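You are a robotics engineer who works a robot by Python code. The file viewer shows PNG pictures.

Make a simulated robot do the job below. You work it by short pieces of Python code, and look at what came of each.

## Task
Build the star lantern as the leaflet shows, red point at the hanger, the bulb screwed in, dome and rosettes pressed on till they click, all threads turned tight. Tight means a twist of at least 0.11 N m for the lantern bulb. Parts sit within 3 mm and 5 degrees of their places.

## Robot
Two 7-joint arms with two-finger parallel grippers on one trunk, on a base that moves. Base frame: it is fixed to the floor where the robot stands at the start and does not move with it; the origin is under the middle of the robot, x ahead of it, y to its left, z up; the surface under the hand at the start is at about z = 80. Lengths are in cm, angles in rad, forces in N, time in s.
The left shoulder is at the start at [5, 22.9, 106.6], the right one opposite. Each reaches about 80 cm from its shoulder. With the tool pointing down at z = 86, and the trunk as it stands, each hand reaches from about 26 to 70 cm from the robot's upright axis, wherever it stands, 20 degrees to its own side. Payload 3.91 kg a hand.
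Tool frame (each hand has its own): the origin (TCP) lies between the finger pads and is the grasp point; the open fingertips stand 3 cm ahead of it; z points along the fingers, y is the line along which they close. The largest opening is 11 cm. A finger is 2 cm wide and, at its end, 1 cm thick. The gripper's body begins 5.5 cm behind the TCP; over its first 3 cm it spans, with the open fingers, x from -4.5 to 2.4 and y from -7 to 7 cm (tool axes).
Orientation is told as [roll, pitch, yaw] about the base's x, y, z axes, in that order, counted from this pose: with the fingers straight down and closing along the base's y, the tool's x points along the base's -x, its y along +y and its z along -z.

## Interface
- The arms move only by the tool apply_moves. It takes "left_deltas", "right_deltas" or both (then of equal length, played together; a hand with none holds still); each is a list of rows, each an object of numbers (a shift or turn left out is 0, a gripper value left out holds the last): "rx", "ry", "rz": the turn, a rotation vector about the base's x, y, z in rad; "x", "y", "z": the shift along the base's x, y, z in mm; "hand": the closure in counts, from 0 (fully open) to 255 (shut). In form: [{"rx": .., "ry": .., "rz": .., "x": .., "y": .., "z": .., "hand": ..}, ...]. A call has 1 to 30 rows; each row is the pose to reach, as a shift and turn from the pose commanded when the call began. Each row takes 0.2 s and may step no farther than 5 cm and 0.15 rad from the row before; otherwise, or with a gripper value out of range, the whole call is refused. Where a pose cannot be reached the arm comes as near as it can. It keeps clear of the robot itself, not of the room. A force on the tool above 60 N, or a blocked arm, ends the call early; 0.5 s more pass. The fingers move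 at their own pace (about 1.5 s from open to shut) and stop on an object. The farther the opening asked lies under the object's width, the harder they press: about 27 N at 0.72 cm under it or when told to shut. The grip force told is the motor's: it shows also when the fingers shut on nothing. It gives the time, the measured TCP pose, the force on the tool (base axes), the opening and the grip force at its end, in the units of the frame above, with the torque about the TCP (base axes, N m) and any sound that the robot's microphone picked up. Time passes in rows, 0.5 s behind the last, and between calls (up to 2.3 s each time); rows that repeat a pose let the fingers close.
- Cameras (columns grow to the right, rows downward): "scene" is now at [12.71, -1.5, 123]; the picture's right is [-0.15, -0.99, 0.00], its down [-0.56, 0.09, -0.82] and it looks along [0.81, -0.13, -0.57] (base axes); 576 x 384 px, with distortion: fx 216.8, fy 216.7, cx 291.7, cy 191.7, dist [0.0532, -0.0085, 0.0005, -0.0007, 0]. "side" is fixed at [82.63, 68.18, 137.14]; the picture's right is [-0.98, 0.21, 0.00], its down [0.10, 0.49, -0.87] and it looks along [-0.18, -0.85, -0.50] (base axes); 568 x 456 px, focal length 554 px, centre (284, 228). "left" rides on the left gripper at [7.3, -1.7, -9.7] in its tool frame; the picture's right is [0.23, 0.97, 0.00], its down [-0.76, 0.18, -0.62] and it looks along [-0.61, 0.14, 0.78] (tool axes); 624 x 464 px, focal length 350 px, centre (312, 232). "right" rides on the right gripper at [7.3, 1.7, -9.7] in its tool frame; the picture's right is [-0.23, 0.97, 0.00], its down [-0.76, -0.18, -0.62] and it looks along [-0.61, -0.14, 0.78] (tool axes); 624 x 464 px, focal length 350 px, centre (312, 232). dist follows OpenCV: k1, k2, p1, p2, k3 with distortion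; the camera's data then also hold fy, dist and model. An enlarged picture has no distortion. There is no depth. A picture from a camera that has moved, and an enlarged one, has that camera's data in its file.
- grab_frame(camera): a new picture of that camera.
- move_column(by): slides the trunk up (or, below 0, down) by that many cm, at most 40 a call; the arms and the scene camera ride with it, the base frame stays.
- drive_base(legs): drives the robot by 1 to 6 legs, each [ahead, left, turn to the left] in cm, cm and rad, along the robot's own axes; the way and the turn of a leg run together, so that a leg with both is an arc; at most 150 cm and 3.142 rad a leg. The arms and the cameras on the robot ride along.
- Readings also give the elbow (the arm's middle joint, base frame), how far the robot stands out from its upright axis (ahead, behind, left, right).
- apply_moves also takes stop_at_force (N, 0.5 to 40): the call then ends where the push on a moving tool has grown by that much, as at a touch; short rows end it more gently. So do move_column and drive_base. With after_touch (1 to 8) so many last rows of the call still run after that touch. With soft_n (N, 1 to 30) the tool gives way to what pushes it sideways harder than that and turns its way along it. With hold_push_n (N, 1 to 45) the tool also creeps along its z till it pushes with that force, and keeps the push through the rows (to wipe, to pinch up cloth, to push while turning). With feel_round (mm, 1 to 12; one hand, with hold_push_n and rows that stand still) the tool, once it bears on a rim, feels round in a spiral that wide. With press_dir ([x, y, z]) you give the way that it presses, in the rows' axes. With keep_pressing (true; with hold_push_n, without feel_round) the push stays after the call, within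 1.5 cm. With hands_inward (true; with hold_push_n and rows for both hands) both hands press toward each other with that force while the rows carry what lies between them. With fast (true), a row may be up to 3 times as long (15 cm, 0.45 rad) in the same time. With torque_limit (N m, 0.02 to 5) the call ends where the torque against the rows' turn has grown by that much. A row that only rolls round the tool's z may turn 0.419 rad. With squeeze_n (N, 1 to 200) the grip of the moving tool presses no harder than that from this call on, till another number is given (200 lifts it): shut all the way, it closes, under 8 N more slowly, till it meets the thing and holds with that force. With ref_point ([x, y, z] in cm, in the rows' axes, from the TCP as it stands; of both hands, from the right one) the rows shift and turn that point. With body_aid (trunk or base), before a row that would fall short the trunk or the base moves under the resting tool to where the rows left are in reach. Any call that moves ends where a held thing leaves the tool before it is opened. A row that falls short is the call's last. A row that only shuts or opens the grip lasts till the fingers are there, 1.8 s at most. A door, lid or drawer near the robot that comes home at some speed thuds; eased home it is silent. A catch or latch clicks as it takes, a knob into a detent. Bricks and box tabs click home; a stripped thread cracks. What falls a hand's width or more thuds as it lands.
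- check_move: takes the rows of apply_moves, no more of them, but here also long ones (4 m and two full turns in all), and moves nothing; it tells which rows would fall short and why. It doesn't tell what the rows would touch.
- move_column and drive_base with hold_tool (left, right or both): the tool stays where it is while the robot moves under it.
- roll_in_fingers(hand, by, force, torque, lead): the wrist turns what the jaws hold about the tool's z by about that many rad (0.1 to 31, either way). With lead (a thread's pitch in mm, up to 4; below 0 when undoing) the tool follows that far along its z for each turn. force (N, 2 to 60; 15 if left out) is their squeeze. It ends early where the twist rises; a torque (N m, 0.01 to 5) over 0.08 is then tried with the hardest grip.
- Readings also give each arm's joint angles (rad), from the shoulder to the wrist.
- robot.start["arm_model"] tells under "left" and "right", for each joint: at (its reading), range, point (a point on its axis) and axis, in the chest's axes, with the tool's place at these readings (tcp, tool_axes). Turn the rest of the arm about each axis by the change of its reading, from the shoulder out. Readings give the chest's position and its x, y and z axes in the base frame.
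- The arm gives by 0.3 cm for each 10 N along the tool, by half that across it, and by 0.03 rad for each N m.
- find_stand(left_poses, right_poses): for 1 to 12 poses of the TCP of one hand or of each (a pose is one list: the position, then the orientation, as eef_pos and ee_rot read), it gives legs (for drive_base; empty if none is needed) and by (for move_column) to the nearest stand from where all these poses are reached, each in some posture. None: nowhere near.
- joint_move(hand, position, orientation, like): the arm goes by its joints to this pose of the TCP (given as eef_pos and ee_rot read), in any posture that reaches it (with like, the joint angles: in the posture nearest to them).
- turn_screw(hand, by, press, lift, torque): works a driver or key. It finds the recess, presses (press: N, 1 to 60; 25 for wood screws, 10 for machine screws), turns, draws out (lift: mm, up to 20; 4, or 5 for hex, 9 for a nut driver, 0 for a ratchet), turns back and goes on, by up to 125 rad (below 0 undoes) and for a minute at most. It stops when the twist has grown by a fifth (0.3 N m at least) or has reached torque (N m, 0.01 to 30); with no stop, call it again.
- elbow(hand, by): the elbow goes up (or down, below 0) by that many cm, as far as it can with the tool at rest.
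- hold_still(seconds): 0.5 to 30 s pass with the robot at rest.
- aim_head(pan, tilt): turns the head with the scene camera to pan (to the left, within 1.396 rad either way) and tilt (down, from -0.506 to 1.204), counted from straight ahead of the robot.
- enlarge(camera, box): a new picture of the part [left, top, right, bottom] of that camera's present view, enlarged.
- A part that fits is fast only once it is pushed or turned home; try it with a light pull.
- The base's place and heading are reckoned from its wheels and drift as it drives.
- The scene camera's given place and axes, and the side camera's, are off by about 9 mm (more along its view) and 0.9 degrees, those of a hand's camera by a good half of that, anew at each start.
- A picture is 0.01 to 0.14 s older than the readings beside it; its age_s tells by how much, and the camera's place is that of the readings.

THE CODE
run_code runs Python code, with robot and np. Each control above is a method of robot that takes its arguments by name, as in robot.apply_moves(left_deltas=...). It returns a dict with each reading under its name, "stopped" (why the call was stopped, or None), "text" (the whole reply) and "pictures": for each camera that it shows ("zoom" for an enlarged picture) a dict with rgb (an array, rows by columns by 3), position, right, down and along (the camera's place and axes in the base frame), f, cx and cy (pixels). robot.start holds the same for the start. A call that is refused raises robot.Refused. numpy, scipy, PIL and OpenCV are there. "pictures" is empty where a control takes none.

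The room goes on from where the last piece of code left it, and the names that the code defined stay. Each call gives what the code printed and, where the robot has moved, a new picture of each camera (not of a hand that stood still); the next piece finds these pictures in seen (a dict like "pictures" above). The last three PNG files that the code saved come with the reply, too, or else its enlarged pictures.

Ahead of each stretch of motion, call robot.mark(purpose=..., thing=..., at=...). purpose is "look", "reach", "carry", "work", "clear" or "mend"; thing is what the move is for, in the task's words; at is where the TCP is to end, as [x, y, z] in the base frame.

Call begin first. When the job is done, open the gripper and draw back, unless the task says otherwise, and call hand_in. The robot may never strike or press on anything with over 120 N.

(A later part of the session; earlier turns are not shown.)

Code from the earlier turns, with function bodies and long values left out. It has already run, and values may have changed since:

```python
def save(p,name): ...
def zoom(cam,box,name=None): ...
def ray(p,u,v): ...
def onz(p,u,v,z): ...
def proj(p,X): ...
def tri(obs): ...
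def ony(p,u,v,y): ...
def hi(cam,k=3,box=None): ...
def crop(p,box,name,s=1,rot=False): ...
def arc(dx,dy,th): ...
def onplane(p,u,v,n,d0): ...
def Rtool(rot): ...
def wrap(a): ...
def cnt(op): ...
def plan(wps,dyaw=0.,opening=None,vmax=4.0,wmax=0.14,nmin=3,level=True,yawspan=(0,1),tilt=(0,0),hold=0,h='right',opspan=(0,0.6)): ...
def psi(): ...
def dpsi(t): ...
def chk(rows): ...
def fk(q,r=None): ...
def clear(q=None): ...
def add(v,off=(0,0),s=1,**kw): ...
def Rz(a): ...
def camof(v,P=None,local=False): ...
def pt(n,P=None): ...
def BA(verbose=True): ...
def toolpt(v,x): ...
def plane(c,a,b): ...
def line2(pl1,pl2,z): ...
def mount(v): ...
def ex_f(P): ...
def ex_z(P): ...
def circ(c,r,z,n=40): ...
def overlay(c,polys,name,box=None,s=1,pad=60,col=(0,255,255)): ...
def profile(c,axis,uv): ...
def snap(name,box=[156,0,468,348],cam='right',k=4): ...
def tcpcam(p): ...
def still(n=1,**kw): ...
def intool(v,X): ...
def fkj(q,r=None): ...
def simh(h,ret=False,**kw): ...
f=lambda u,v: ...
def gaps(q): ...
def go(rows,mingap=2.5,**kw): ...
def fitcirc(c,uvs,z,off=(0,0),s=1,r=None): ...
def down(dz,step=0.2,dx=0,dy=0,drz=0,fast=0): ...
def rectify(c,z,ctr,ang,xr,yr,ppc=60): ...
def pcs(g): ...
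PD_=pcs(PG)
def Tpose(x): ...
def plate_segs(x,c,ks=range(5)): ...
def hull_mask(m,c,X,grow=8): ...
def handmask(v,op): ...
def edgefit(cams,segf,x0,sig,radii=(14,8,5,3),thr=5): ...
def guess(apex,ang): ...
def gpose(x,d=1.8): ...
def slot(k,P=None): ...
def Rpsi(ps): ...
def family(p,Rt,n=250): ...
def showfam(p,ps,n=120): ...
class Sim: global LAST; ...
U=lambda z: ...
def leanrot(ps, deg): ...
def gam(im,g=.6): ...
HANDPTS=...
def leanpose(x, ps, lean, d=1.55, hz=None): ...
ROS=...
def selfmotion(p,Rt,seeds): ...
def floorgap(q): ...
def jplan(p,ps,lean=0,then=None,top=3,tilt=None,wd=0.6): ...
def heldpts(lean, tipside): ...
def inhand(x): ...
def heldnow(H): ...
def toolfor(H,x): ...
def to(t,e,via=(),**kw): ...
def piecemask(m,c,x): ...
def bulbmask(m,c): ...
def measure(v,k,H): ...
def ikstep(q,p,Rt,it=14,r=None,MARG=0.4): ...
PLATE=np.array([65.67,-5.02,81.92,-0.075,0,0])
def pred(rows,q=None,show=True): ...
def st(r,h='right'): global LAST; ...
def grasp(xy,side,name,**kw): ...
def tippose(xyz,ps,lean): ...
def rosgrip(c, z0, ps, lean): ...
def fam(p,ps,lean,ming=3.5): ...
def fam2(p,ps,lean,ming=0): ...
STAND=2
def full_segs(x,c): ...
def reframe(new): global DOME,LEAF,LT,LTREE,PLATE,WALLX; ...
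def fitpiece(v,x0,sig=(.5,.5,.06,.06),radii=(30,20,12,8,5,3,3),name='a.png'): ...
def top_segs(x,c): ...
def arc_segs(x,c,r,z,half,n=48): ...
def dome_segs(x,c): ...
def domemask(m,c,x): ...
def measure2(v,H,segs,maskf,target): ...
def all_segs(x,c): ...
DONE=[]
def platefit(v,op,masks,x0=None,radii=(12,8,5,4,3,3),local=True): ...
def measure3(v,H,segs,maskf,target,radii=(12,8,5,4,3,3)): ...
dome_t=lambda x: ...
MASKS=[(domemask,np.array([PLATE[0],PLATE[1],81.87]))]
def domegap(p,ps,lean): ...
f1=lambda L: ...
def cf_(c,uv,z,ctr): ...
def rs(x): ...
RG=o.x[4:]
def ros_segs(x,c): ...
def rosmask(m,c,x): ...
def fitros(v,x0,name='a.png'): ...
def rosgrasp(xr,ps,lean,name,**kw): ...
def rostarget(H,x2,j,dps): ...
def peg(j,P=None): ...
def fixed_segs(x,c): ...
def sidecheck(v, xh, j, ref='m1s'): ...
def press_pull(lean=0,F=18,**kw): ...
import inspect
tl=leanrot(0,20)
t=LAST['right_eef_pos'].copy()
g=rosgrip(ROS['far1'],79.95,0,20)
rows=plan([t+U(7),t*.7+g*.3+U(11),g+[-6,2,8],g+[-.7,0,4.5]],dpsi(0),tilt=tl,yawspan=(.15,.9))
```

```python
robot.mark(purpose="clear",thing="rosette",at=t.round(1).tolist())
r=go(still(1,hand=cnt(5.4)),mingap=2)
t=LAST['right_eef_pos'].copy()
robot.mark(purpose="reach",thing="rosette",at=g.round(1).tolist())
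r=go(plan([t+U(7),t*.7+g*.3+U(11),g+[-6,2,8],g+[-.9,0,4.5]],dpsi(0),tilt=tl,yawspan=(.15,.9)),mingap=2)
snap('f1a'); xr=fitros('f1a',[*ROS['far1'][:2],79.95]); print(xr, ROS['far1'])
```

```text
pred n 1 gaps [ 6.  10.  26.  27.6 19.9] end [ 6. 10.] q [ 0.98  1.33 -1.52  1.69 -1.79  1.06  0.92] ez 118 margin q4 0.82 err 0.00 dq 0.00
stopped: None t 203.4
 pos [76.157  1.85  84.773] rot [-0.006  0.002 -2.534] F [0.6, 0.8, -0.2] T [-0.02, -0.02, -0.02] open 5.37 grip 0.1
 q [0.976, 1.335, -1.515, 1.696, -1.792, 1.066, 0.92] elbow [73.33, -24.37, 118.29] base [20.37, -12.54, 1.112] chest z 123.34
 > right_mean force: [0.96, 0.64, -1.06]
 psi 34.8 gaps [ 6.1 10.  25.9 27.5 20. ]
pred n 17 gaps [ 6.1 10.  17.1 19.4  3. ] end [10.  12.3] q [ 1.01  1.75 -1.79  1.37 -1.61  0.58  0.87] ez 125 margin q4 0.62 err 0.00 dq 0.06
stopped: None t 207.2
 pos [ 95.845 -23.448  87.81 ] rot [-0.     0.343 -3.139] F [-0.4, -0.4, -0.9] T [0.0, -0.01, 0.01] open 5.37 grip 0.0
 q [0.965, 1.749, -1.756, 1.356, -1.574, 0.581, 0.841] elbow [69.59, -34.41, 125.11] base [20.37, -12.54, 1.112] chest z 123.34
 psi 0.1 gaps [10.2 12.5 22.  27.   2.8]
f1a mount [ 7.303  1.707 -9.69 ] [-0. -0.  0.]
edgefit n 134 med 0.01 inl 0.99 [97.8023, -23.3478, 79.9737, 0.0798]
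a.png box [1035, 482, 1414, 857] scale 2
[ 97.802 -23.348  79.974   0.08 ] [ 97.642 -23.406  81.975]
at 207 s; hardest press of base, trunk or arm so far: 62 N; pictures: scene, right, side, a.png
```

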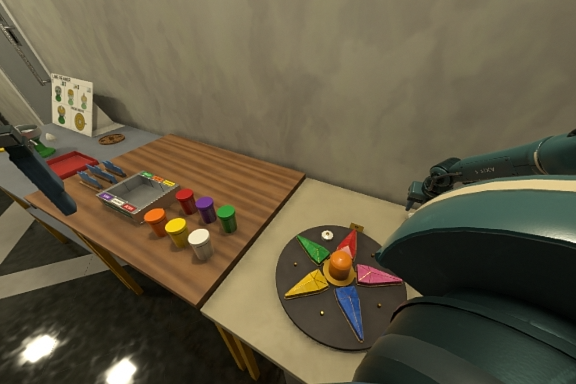

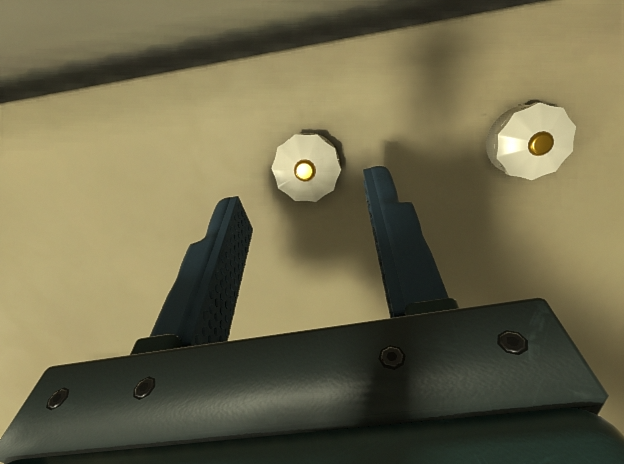

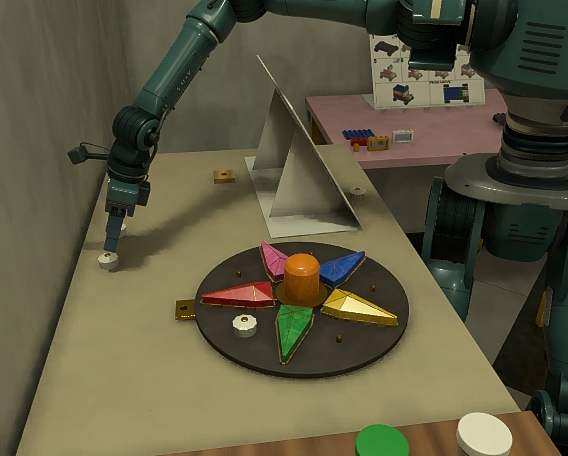

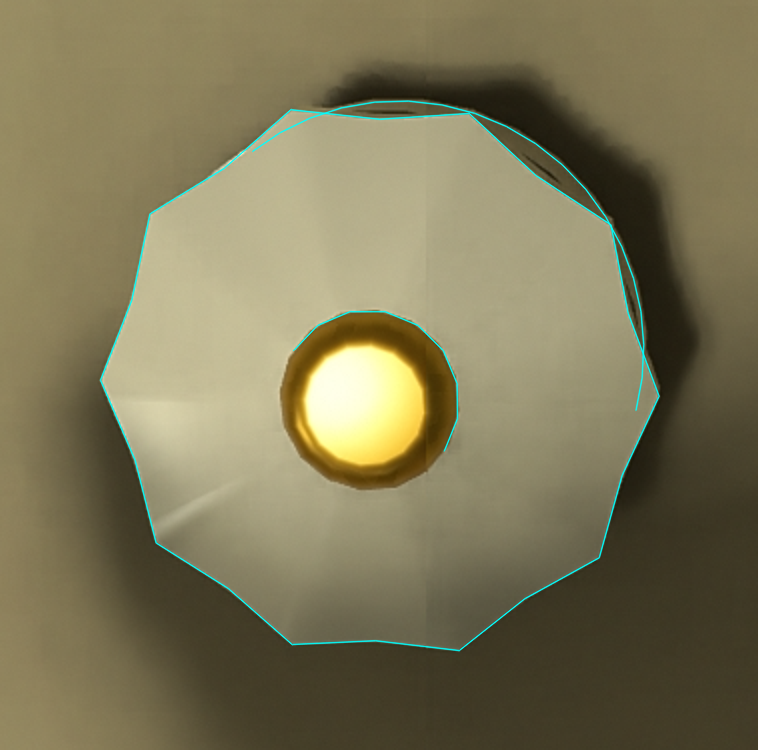

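```python
p=seen['right']; p=dict(p); p['cam']='right'; p['stand']=STAND; c=camof(p,local=True)
for u in [(0,103),(250,57),(520,4),(0,84),(250,40)]: print(u,onz(c,u[0],u[1],79.95))
g=rosgrip(xr,xr[2]+.12,0,20); print(g)
pred(plan([g+U(2.0),g],dpsi(0),tilt=tl,vmax=1.6))
print(HANDPTS.min(0),HANDPTS.max(0))
Rt=Rtool([0,np.radians(20),-np.pi]); Hh=g+HANDPTS@Rt.T; print(Hh[Hh[:,0].argmax()],HANDPTS[Hh[:,0].argmax()])
```

```text
(0, 103) [104.955  -6.516  79.95 ]
(250, 57) [103.878 -21.556  79.95 ]
(520, 4) [103.068 -34.797  79.95 ]
(0, 84) [105.873  -7.058  79.95 ]
(250, 40) [104.637 -21.775  79.95 ]
[ 96.888 -23.348  83.505]
pred n 6 gaps [ 8.4 11.5 22.1 26.5  1.8] end [ 8.4 11.5] q [ 0.93  1.62 -1.85  1.2  -1.46  0.47  0.79] ez 123 margin q3 0.72 err 0.00 dq 0.02
[ -4.8  -7.  -13. ] [10.1  7.   3. ]
[102.617 -24.148  97.296] [ 10.1   0.8 -11. ]
at 207 s; hardest press of base, trunk or arm so far: 62 N; pictures: none, as the robot has not moved
```

```python
H,x2=rosgrasp(xr,0,20,'f1b',mingap=2)
g=LAST['right_eef_pos'].copy()
for pp in (5,):
    t,e=rostarget(H,x2,1,dpsi(pp)); print(pp,t,e,'domegap',domegap(t,pp,20))
    pred(to(t+U(1.8),e,via=[g+[-1,0,4],t*.7+g*.3+U(10),t+U(7)]))
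```

```text
pred n 6 gaps [ 8.4 11.5 22.1 26.5  1.8] end [ 8.4 11.5] q [ 0.93  1.62 -1.85  1.2  -1.46  0.47  0.79] ez 123 margin q3 0.72 err 0.00 dq 0.02
stopped: None t 208.9
 pos [ 96.848 -23.258  83.491] rot [ 0.002  0.353 -3.139] F [-0.1, -0.3, 0.2] T [-0.03, -0.01, -0.02] open 5.37 grip 0.0
 q [0.909, 1.62, -1.826, 1.215, -1.489, 0.466, 0.815] elbow [71.14, -31.65, 122.86] base [20.37, -12.54, 1.112] chest z 123.34
 psi 0.2 gaps [ 8.5 11.5 23.5 26.4  2. ]
pred n 1 gaps [ 8.5 11.5 23.5 26.4  2. ] end [ 8.5 11.5] q [ 0.91  1.62 -1.83  1.22 -1.49  0.47  0.82] ez 123 margin q3 0.74 err 0.00 dq 0.00
stopped: None t 209.7
 pos [ 96.849 -23.235  83.501] rot [ 0.002  0.353 -3.139] F [-0.5, -0.6, -0.1] T [0.02, 0.02, 0.02] open 3.54 grip 26.8
 q [0.911, 1.62, -1.826, 1.215, -1.489, 0.468, 0.815] elbow [71.14, -31.65, 122.86] base [20.38, -12.54, 1.112] chest z 123.34
 > right_mean force: [0.03, 0.12, 0.32]
 psi 0.2 gaps [ 8.5 11.5 23.5 26.5  2. ]
f1b mount [ 7.303  1.707 -9.69 ] [-0. -0.  0.]
edgefit n 120 med 0.18 inl 0.98 [97.8048, -23.2422, 79.8838, 0.0835]
c.png box [990, 599, 1438, 1041] scale 2
in hand [-0.352  0.001  3.724]
5 [61.997  7.256 84.937] [ 0.002  0.353 -3.054] domegap 3.344062332146086
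pred n 22 gaps [ 5.8  9.5 14.3 15.5  2.1] end [5.8 9.8] q [ 0.95  1.04 -1.54  2.11 -2.4   1.52  2.22] ez 113 margin q4 0.24 err 0.00 dq 0.07
at 210 s; hardest press of base, trunk or arm so far: 62 N; pictures: scene, right, side, c.png
```

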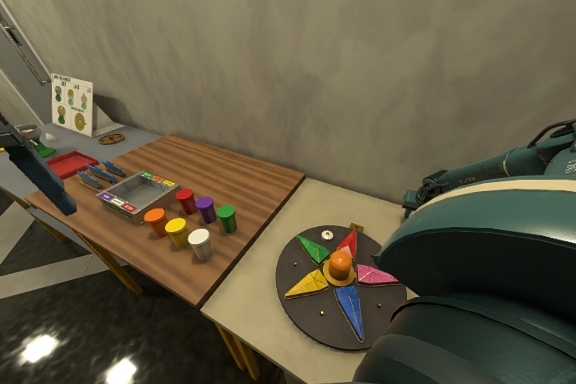

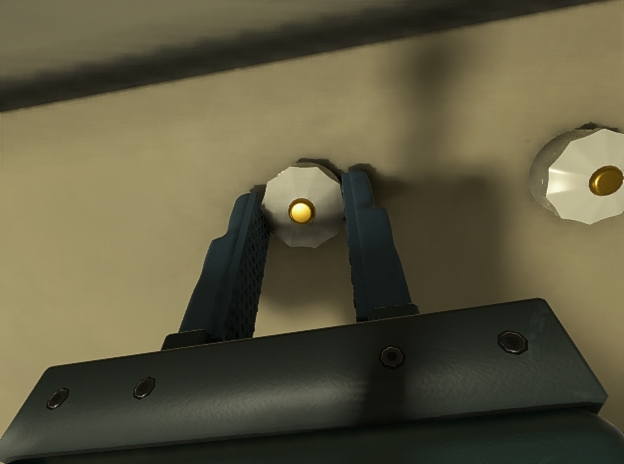

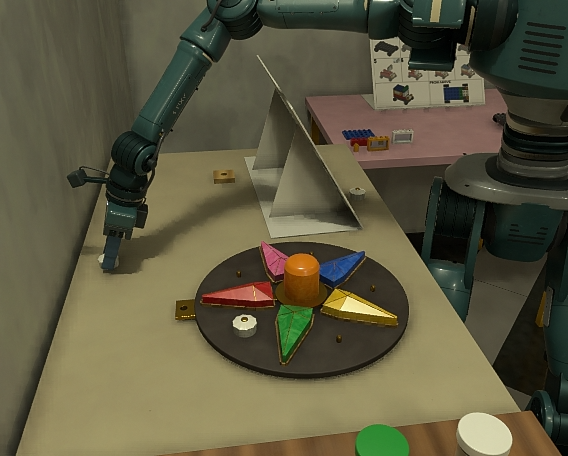

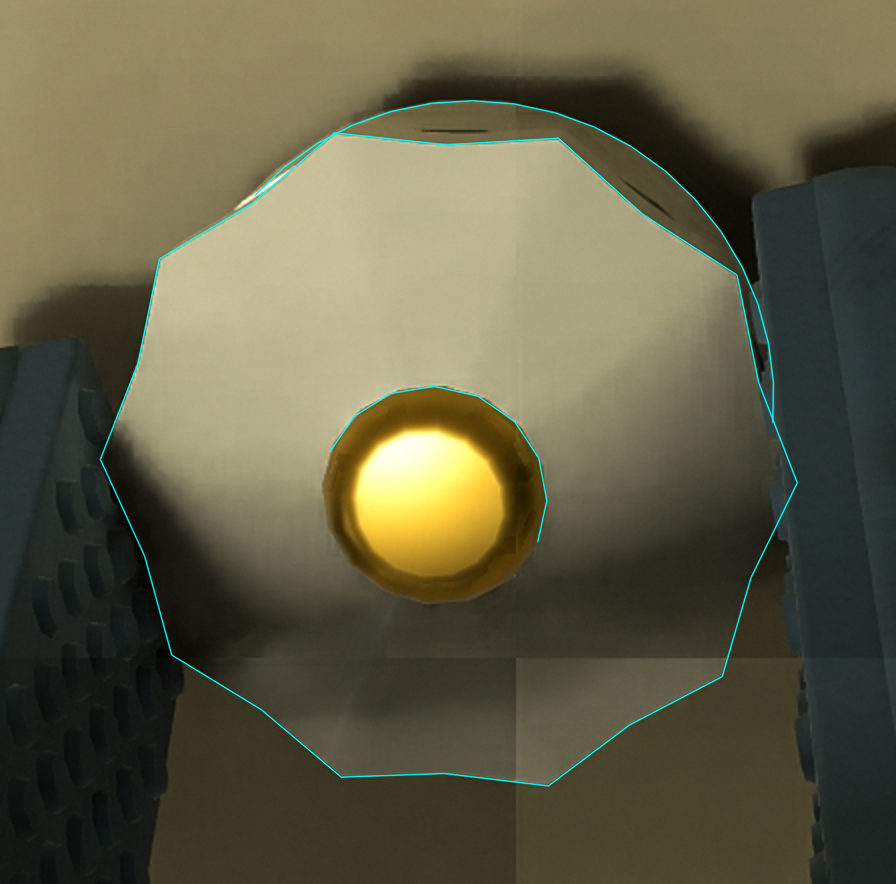

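```python
robot.mark(purpose="carry",thing="rosette",at=t.round(1).tolist())
r=go(to(t+U(1.8),e,via=[g+[-1,0,4],t*.7+g*.3+U(10),t+U(7)]),mingap=2)
d,xh,xp=measure3('f1c',H,ros_segs,rosmask,lambda x:peg(1,x)); print(xp,PLATE)
```

```text
pred n 22 gaps [ 5.8  9.5 14.3 15.5  2.1] end [5.8 9.8] q [ 0.95  1.04 -1.54  2.11 -2.4   1.52  2.22] ez 113 margin q4 0.24 err 0.00 dq 0.07
stopped: None t 214.6
 pos [61.992  7.243 86.686] rot [ 0.003  0.354 -3.053] F [0.5, 0.3, 0.1] T [0.01, 0.01, -0.01] open 3.54 grip 26.8
 q [0.99, 1.033, -1.593, 2.108, -2.396, 1.504, 2.236] elbow [72.48, -16.17, 113.61] base [20.37, -12.54, 1.112] chest z 123.53
 psi 5.1 gaps [ 6.3 10.4 27.3 25.6 38.7]
f1c mount [ 7.303  1.707 -9.69 ] [-0. -0.  0.]
edgefit n 124 med 0.00 inl 0.99 [62.9382, 7.3153, 83.0578, 0.1688, -0.0008, -0.001]
edgefit n 619 med 0.51 inl 0.76 [65.8416, -4.4529, 81.9452, -0.0782]
edgefit n 293 med 0.03 inl 0.99 [65.8828, -4.462, 81.9338, -0.0754]
slip in hand [-0.011  0.    -0.012] tilt [-0.001 -0.001] 
HAND CAM: seat - part [ 0.06   0.077 -1.724] (by points [ 0.051  0.094 -1.713] )
a.png box [0, 0, 2496, 1400] scale 0.5
edgefit n 415 med 0.49 inl 1.00 [65.7013, -4.596, 81.9198, -0.0759]
b.png box [1242, 1192, 1482, 1398] scale 3
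[65.883 -4.462 81.934 -0.075] [65.81  -4.53  81.92  -0.077  0.     0.   ]
at 215 s; hardest press of base, trunk or arm so far: 62 N; pictures: scene, right, side, a.png, b.png
```

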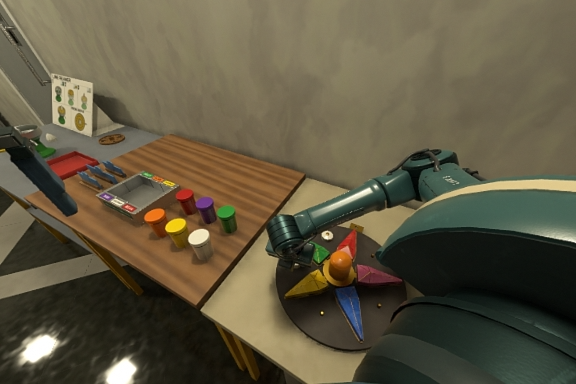

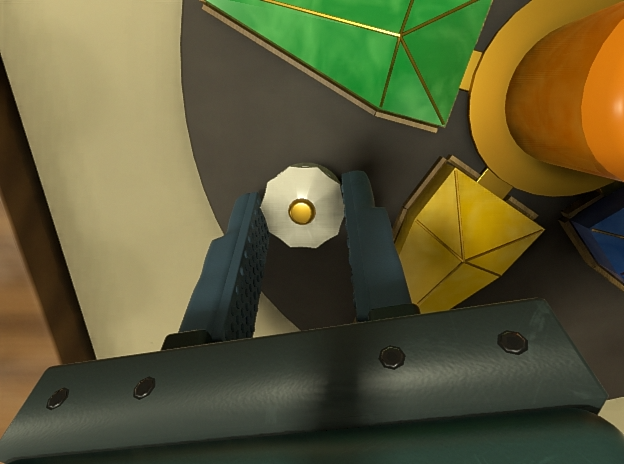

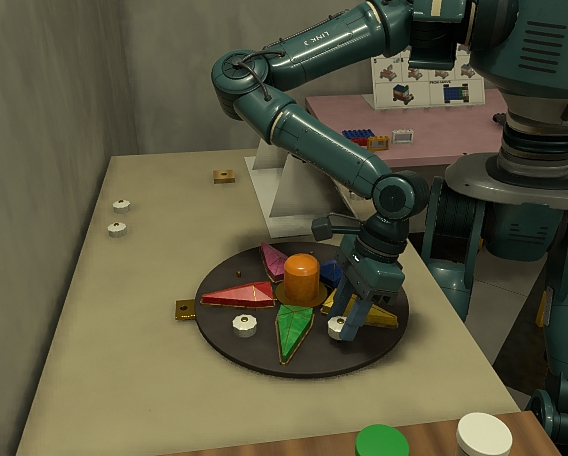

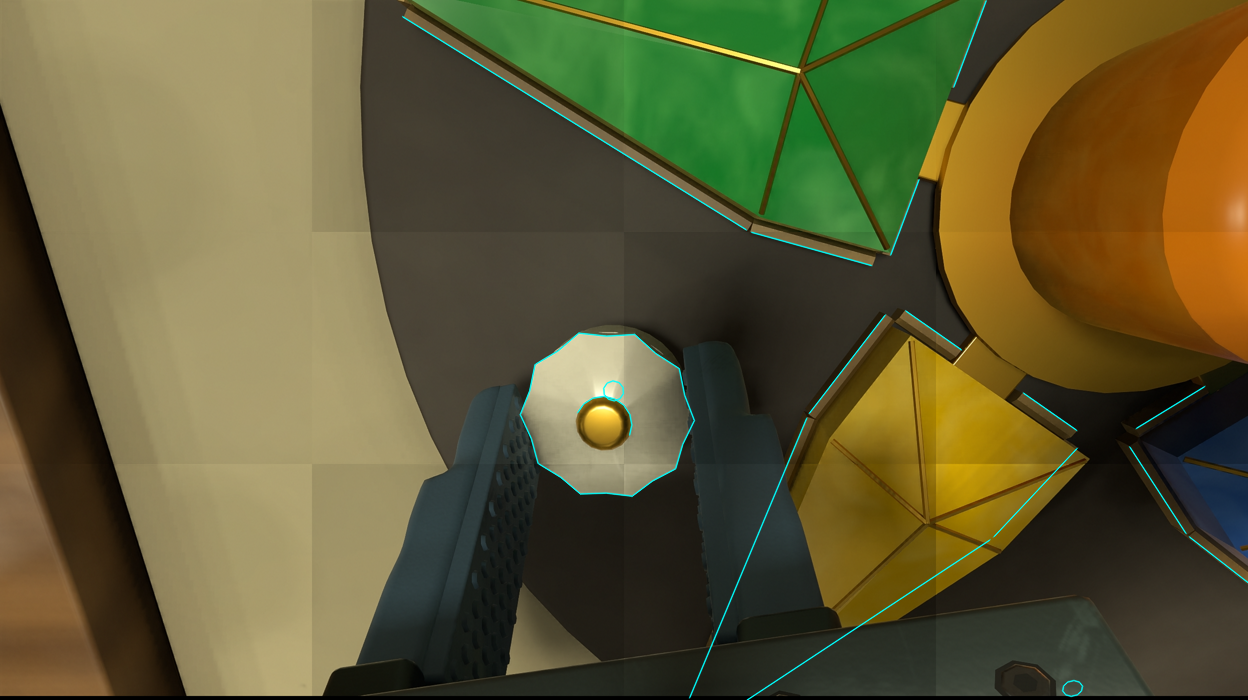

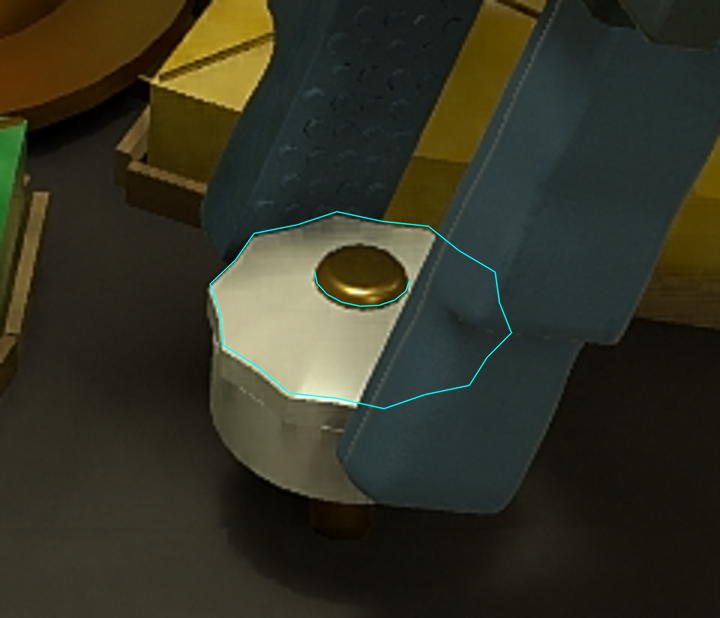

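```python
print({k:v.round(2).tolist() for k,v in PD_.items()})
from scipy.spatial import ConvexHull
def fingerpts(op):
    P=[]
    for s in (-1,1):
        for z in np.arange(-5.5,3.01,.25):
            th=1.0 if z>1.2 else 1.6+(1.2-z)*.08
            for x in np.linspace(-1,1,5):
                for y in np.linspace(0,th,4): P.append([x,s*(op/2+y),z])
    return np.array(P)
def pointgap(t,e,op):
    Pw=t+fingerpts(op)@Rtool(e).T; out=[]
    for k in range(5):
        Rm,tt=Tpose(slot(k)); hull=ConvexHull([Rm@w+tt for n,w in PD_.items() if n[0] in 'bkt' or n=='ap'])
        out.append((Pw@hull.equations[:,:3].T+hull.equations[:,3]).max(1).min())
    return np.array(out)
for op in (3.54,4.4,5.4): print(op,pointgap(t,e,op))
```

```text
{'bL0': [0.0, 2.5, 0.0], 'kL0': [2.8, 2.5, 0.0], 'tL0': [11.2, 0.2, 0.0], 'bL1': [0.0, 2.5, 1.8], 'kL1': [2.8, 2.5, 1.8], 'tL1': [11.2, 0.2, 1.8], 'aL1': [-1.6, 0.75, 0.35], 'cL1': [0.0, 0.75, 0.35], 'bR0': [0.0, -2.5, 0.0], 'kR0': [2.8, -2.5, 0.0], 'tR0': [11.2, -0.2, 0.0], 'bR1': [0.0, -2.5, 1.8], 'kR1': [2.8, -2.5, 1.8], 'tR1': [11.2, -0.2, 1.8], 'aR1': [-1.6, -0.75, 0.35], 'cR1': [0.0, -0.75, 0.35], 'ap': [2.8, 0.0, 3.0]}
3.54 [ 7.313  2.494  1.291  6.357 13.645]
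4.4 [ 7.243  2.296  0.979  5.994 13.22 ]
5.4 [ 7.162  2.066  0.729  5.693 12.726]
at 215 s; hardest press of base, trunk or arm so far: 62 N; pictures: none, as the robot has not moved
```

```python
p0=LAST['right_eef_pos'].copy(); seat=p0+d
r=go(down(-d[2]+0.15,0.15,dx=d[0],dy=d[1],fast=0.5),stop_at_force=3.5,mingap=2)
print('over seat',LAST['right_eef_pos']-seat)
```

```text
pred n 11 gaps [ 6.1 10.2 27.3 25.7 38.6] end [ 6.1 10.2] q [ 0.96  1.01 -1.61  2.06 -2.43  1.47  2.24] ez 113 margin q4 0.41 err 0.00 dq 0.01
stopped: stopped in row 11 (right hand): the force on the tool changed by as much as was asked; the commanded pose now lies on the row's line, as far along as the tool got t 217.5
 pos [61.972  7.195 85.192] rot [ 0.001  0.353 -3.055] F [-0.3, -0.3, 0.3] T [0.0, 0.03, 0.04] open 3.54 grip 26.9
 q [0.96, 1.018, -1.602, 2.07, -2.426, 1.473, 2.238] elbow [72.16, -16.13, 113.07] base [20.38, -12.54, 1.112] chest z 123.52
 psi 5.0 gaps [ 6.  10.1 27.2 25.6 38.6]
over seat [-0.08  -0.125  0.23 ]
at 218 s; hardest press of base, trunk or arm so far: 62 N; pictures: scene, right, side
```

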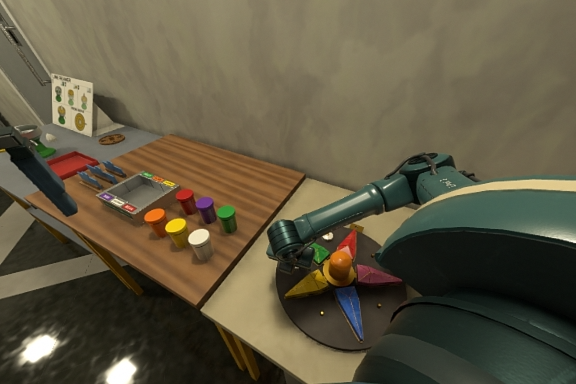

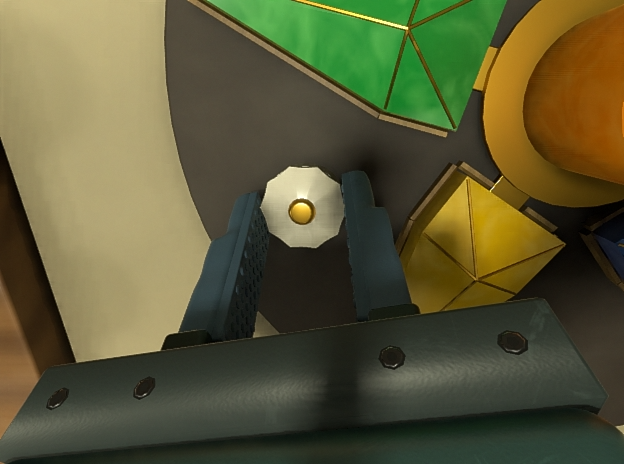

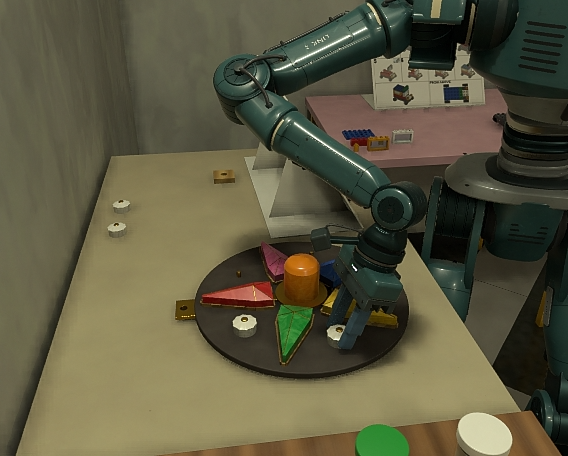

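```python
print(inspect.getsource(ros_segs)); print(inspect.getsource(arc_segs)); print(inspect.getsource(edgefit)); print(RG)
d,xh,xp=measure3('f1d',H,ros_segs,rosmask,lambda x:peg(1,x))
c=camof('f1d',local=True); m=handmask('f1d',LAST['right_opening'])
xt=edgefit([(c,m)],ros_segs,heldnow(H),(.3,.3,.1,.05,.2,.2),radii=(8,5,3,3)); print(xt-np.r_[peg(1,xp),0,0,0])
overlay(c,ros_segs(xt,c)+arc_segs(xt,c,RG[2],0,70),'c.png',s=2,pad=50)
```

```text
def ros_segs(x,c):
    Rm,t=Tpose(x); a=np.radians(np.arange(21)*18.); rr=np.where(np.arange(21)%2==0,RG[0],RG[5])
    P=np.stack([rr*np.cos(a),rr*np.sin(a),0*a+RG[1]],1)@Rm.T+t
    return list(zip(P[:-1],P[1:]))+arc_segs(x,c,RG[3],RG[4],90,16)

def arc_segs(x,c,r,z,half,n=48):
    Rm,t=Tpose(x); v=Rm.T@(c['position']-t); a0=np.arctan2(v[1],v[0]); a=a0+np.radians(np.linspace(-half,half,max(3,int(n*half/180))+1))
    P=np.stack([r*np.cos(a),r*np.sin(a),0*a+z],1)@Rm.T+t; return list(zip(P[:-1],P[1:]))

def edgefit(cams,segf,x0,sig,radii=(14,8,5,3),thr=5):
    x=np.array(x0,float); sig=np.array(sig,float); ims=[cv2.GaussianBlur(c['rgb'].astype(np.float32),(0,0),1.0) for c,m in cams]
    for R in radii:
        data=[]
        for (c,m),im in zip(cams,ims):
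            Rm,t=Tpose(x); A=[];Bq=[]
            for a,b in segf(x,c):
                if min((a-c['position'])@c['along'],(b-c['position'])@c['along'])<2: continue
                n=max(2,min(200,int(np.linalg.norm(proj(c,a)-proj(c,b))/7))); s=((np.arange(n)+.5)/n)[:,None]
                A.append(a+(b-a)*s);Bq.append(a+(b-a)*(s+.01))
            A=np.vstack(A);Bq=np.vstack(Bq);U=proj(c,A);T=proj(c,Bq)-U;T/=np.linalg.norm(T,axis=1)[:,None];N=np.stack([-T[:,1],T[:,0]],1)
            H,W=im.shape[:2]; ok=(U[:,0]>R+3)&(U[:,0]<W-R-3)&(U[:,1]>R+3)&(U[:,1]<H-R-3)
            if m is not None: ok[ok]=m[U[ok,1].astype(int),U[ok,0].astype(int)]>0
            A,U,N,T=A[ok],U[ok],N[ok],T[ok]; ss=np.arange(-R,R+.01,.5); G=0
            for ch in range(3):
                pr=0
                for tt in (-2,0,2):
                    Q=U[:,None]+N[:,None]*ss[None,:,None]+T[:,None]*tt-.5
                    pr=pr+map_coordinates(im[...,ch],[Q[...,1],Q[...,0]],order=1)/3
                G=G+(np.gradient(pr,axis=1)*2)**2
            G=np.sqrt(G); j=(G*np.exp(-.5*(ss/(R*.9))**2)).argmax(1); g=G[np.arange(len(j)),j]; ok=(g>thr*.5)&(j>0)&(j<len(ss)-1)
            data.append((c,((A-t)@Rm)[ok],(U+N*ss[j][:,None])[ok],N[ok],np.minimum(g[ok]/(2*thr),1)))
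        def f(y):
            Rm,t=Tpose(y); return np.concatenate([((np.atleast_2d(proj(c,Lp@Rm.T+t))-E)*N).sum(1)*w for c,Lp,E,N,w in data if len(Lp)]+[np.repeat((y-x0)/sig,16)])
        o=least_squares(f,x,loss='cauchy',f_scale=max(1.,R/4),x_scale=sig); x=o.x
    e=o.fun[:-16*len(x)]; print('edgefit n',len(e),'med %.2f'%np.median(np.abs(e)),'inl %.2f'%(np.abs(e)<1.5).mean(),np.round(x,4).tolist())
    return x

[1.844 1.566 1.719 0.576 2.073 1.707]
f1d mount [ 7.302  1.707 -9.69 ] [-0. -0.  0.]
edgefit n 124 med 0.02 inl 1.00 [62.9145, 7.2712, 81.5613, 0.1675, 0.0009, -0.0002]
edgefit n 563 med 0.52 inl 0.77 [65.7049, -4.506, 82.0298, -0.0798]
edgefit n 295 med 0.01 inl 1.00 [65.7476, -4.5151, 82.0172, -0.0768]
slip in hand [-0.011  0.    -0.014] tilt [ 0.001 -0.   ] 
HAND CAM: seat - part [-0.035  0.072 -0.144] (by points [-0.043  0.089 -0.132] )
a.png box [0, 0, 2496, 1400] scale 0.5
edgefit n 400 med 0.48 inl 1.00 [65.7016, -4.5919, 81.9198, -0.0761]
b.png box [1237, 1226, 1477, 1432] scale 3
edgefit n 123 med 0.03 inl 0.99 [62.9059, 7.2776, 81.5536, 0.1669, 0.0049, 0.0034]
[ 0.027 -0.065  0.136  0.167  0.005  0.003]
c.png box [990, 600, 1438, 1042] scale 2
at 218 s; hardest press of base, trunk or arm so far: 62 N; pictures: a.png, b.png, c.png
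```

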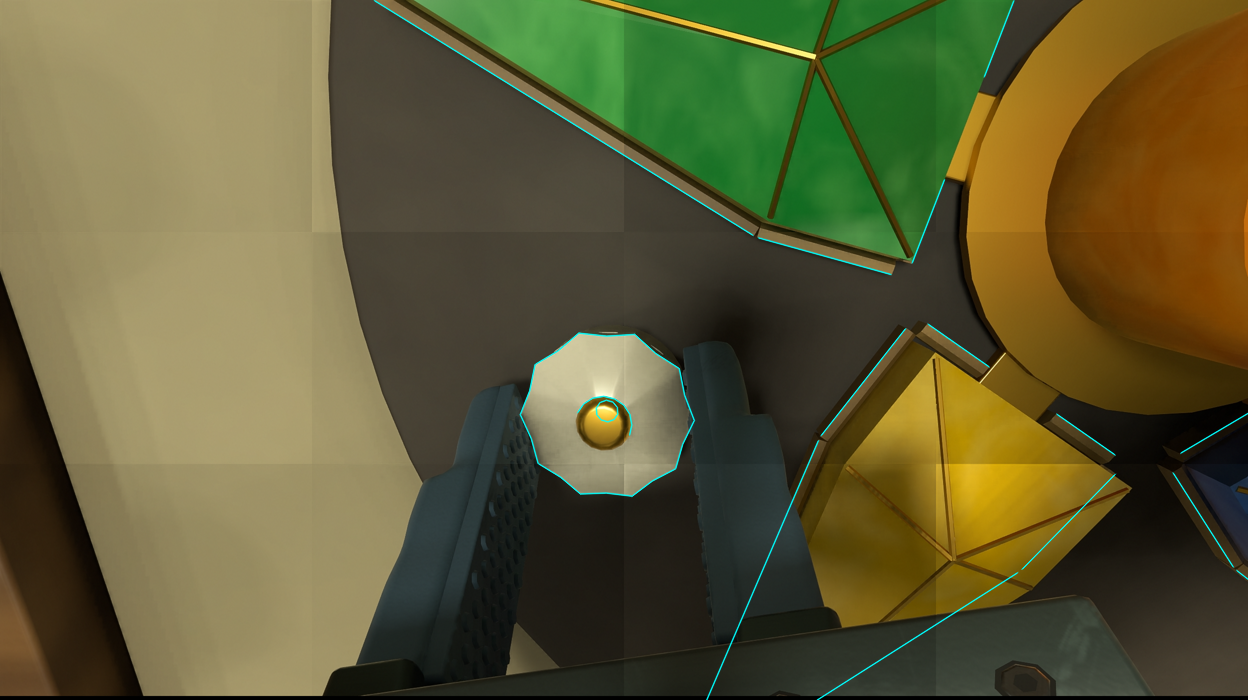

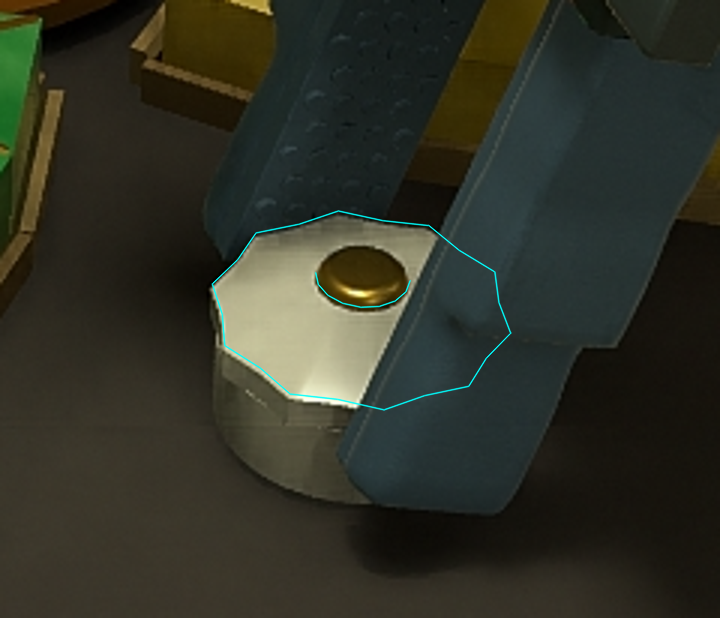

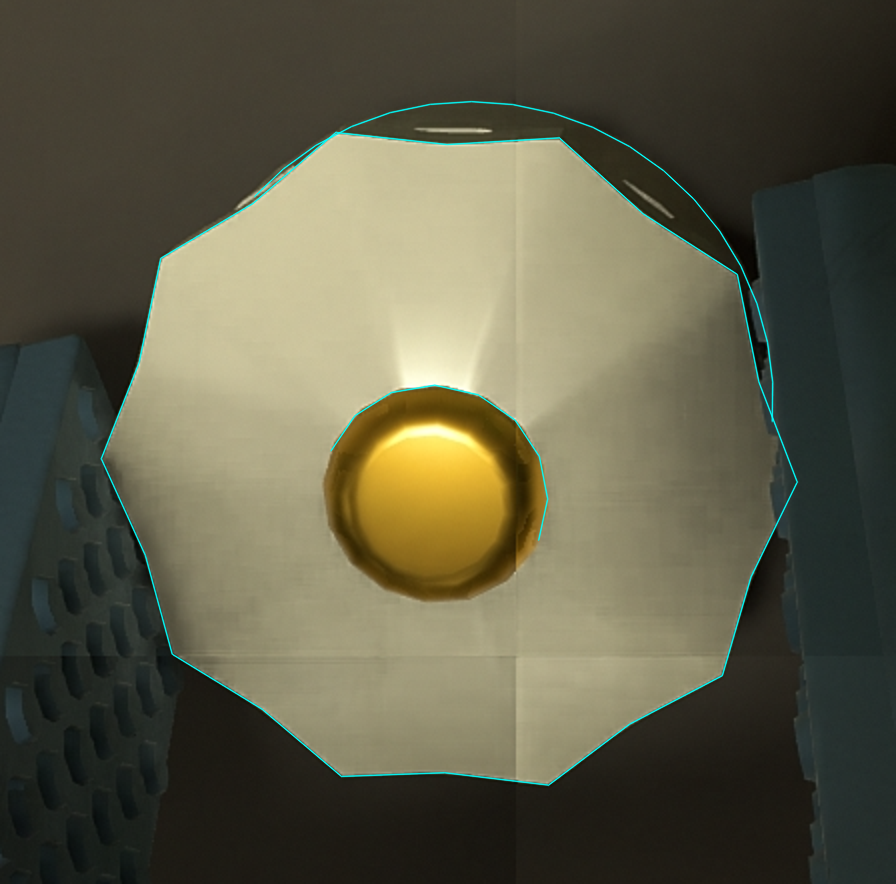

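```python
def press_pull(F=18,**kw):
    robot.mark(purpose="work",thing="rosette",at=(LAST['right_eef_pos']-U(.15)).round(1).tolist())
    tz=Rtool(LAST['right_ee_rot'])[:,2]; tot=.2+F*.04; n=int(np.ceil(tot/.125))
    rows=[dict(x=float(10*z*.42*tz[0]),y=float(10*z*.42*tz[1]),z=float(-10*z)) for z in np.linspace(0,tot,n+1)[1:]]
    r=go(rows,stop_at_force=F+3,**kw)
    if 'snap' not in r['text'] and 'click' not in r['text']: print('NO CLICK'); return False
    fz=r['right_contact_force'][2]
    up=tot*10 if r['stopped'] is None else float(np.clip((fz+3)*.36,.9,tot*10))
    r=go([dict(x=float(-up*k*.42*tz[0]),y=float(-up*k*.42*tz[1]),z=up*k) for k in (.5,1,1,1)],**kw); return True
ok=press_pull(mingap=2)
```

```text
pred n 8 gaps [ 5.9  9.9 27.2 25.6 38.4] end [5.9 9.9] q [ 0.95  1.01 -1.61  2.05 -2.44  1.45  2.24] ez 113 margin q5 0.42 err 0.00 dq 0.00
stopped: None t 219.3
 pos [62.009  7.332 85.044] rot [ 0.001  0.358 -3.056] F [-1.5, -3.1, 18.9] T [-0.18, -0.03, -0.03] open 3.54 grip 27.4
 q [0.955, 1.012, -1.602, 2.063, -2.433, 1.471, 2.238] elbow [72.08, -16.0, 112.98] base [20.37, -12.54, 1.112] chest z 123.45
 > heard: snap
 psi 4.9 gaps [ 5.9  9.9 27.2 25.6 38.7]
pred n 4 gaps [ 5.9  9.9 27.2 25.6 38.7] end [ 6.  10.1] q [ 0.97  1.02 -1.59  2.09 -2.42  1.49  2.24] ez 113 margin q4 0.43 err 0.00 dq 0.01
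stopped: None t 220.2
 pos [62.067  7.361 84.992] rot [ 0.003  0.357 -3.054] F [-1.0, 0.2, -0.7] T [-0.01, -0.05, 0.01] open 3.54 grip 26.9
 q [0.955, 1.014, -1.6, 2.066, -2.431, 1.475, 2.238] elbow [72.15, -16.15, 112.88] base [20.38, -12.54, 1.112] chest z 123.53
 > right_mean force: [-0.62, -0.27, -0.39]
 psi 5.0 gaps [ 6.  10.  27.2 25.6 38.6]
at 220 s; hardest press of base, trunk or arm so far: 62 N; pictures: scene, side
```

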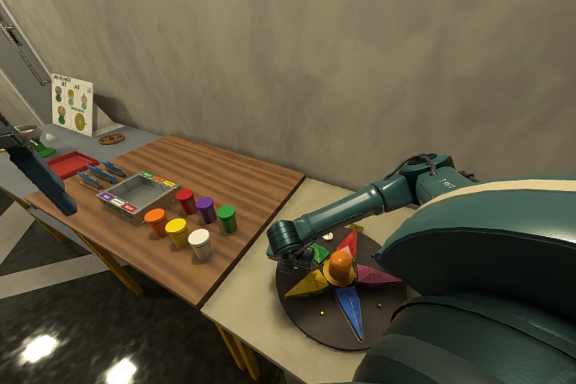

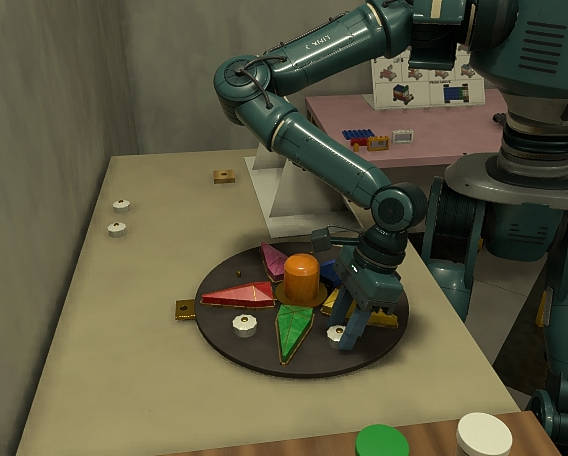

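```python
def press_pull(F=18,**kw):
    robot.mark(purpose="work",thing="rosette",at=(LAST['right_eef_pos']-U(.15)).round(1).tolist())
    tz=Rtool(LAST['right_ee_rot'])[:,2]; tot=.2+F*.04; n=int(np.ceil(tot/.125))
    rows=[dict(x=float(10*z*.42*tz[0]),y=float(10*z*.42*tz[1]),z=float(-10*z)) for z in np.linspace(0,tot,n+1)[1:]]
    r=go(rows,stop_at_force=F+4,**kw)
    if 'snap' not in r['text'] and 'click' not in r['text']: print('NO CLICK'); return False
    fz=r['right_contact_force'][2]
    up=tot*10+1.3 if r['stopped'] is None else float(np.clip((fz+3)*.36,.9,tot*10))
    r=go([dict(x=float(-up*k*.42*tz[0]),y=float(-up*k*.42*tz[1]),z=up*k) for k in (.5,1,1,1)],**kw); return True
z0=LAST['right_eef_pos'][2]
r=go([dict(x=-.2,y=0,z=1.4)]*3,mingap=2)
assert r['right_mean force'][2]<-1.5 and LAST['right_eef_pos'][2]-z0<.12
DONE.append(1); MASKS.append((rosmask,peg(1)))
t=LAST['right_eef_pos'].copy(); g=rosgrip(ROS['far2']+[.15,.1,0],79.95,0,20)
pred(plan([t+U(7),t*.7+g*.3+U(11),g+[-6,2,8],g+[-.9,0,4.5]],dpsi(0),tilt=tl,yawspan=(.15,.9)))
```

```text
pred n 3 gaps [ 6.  10.  27.2 25.6 38.6] end [ 6. 10.] q [ 0.96  1.02 -1.6   2.07 -2.43  1.48  2.24] ez 113 margin q5 0.43 err 0.00 dq 0.00
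stopped: None t 220.9
 pos [61.918  7.204 84.993] rot [ 0.003  0.355 -3.055] F [-0.6, 1.3, -6.2] T [-0.04, -0.02, -0.04] open 3.54 grip 27.2
 q [0.955, 1.016, -1.599, 2.068, -2.429, 1.475, 2.238] elbow [72.15, -16.15, 112.88] base [20.37, -12.54, 1.112] chest z 123.54
 > right_mean force: [-0.82, 0.51, -5.46]
 psi 5.0 gaps [ 6.  10.  27.2 25.6 38.6]
pred n 24 gaps [ 6.   7.6  8.4 10.6  2.9] end [11.  11.5] q [ 1.16  1.89 -2.06  1.26 -1.25  0.47  0.4 ] ez 126 margin q4 0.18 err 0.00 dq 0.07
at 221 s; hardest press of base, trunk or arm so far: 62 N; pictures: scene, side
```

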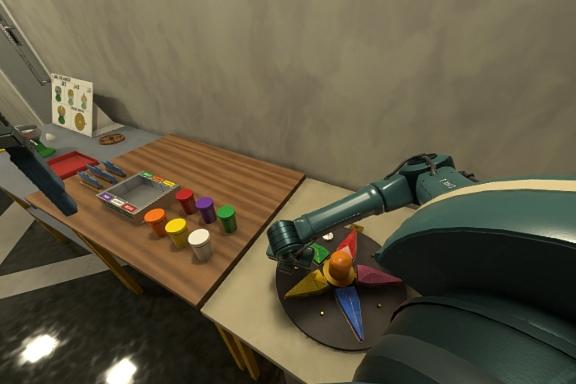

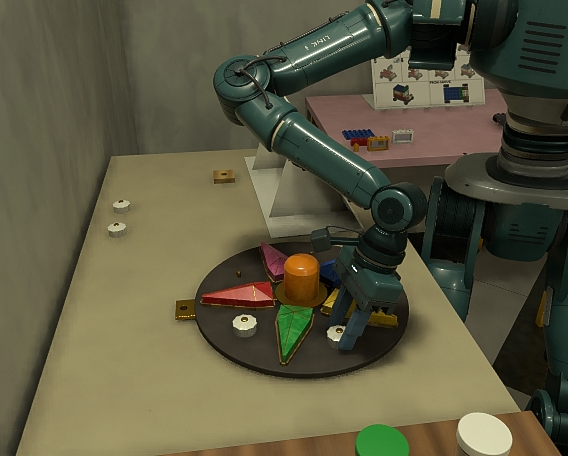

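```python
robot.mark(purpose="clear",thing="rosette",at=t.round(1).tolist())
r=go(still(1,hand=cnt(5.4)),mingap=2)
t=LAST['right_eef_pos'].copy()
robot.mark(purpose="reach",thing="rosette",at=g.round(1).tolist())
r=go(plan([t+U(7),t*.7+g*.3+U(11),g+[-6,2,8],g+[-.9,0,4.5]],dpsi(0),tilt=tl,yawspan=(.15,.9)),mingap=2)
snap('f2a'); xr=fitros('f2a',[*ROS['far2'][:2],79.95]); print(xr, ROS['far2'])
g=rosgrip(xr,xr[2]+.12,0,20); pred(plan([g+U(2.0),g],dpsi(0),tilt=tl,vmax=1.6))
```

```text
pred n 1 gaps [ 6.  10.  27.2 25.6 38.6] end [ 6. 10.] q [ 0.96  1.02 -1.6   2.07 -2.43  1.48  2.24] ez 113 margin q5 0.43 err 0.00 dq 0.00
stopped: None t 222.1
 pos [61.876  7.196 85.03 ] rot [ 0.003  0.355 -3.056] F [0.5, -0.8, 1.2] T [-0.01, -0.02, 0.0] open 5.34 grip 0.1
 q [0.955, 1.014, -1.597, 2.068, -2.429, 1.477, 2.238] elbow [72.26, -16.11, 112.95] base [20.38, -12.54, 1.112] chest z 123.55
 > right_mean force: [-0.18, 0.02, -0.56]
 psi 4.9 gaps [ 6.  10.  27.2 25.6 38.6]
pred n 24 gaps [ 6.   7.6  8.4 10.5  2.9] end [11.  11.5] q [ 1.16  1.89 -2.06  1.27 -1.25  0.47  0.4 ] ez 126 margin q4 0.18 err 0.00 dq 0.07
stopped: None t 227.2
 pos [ 94.96  -34.369  88.247] rot [-0.003  0.344  3.139] F [0.3, 0.0, 0.4] T [-0.01, -0.01, -0.03] open 5.34 grip 0.1
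 q [1.143, 1.892, -2.044, 1.269, -1.241, 0.478, 0.394] elbow [66.63, -38.26, 126.04] base [20.37, -12.54, 1.112] chest z 123.57
 psi -0.1 gaps [11.1 11.6 21.2 25.   2.9]
f2a mount [ 7.303  1.707 -9.69 ] [ 0.  0. -0.]
edgefit n 128 med 0.13 inl 1.00 [96.5938, -34.6078, 80.0098, 0.5144]
a.png box [1073, 499, 1441, 872] scale 2
[ 96.594 -34.608  80.01    0.514] [ 96.593 -34.683  81.978]
pred n 6 gaps [ 9.1 10.7 21.3 23.7  2.2] end [ 9.1 10.7] q [ 1.24  1.74 -2.33  1.11 -0.92  0.35  0.19] ez 123 margin q3 0.24 err 0.00 dq 0.04
at 227 s; hardest press of base, trunk or arm so far: 62 N; pictures: scene, right, side, a.png
```

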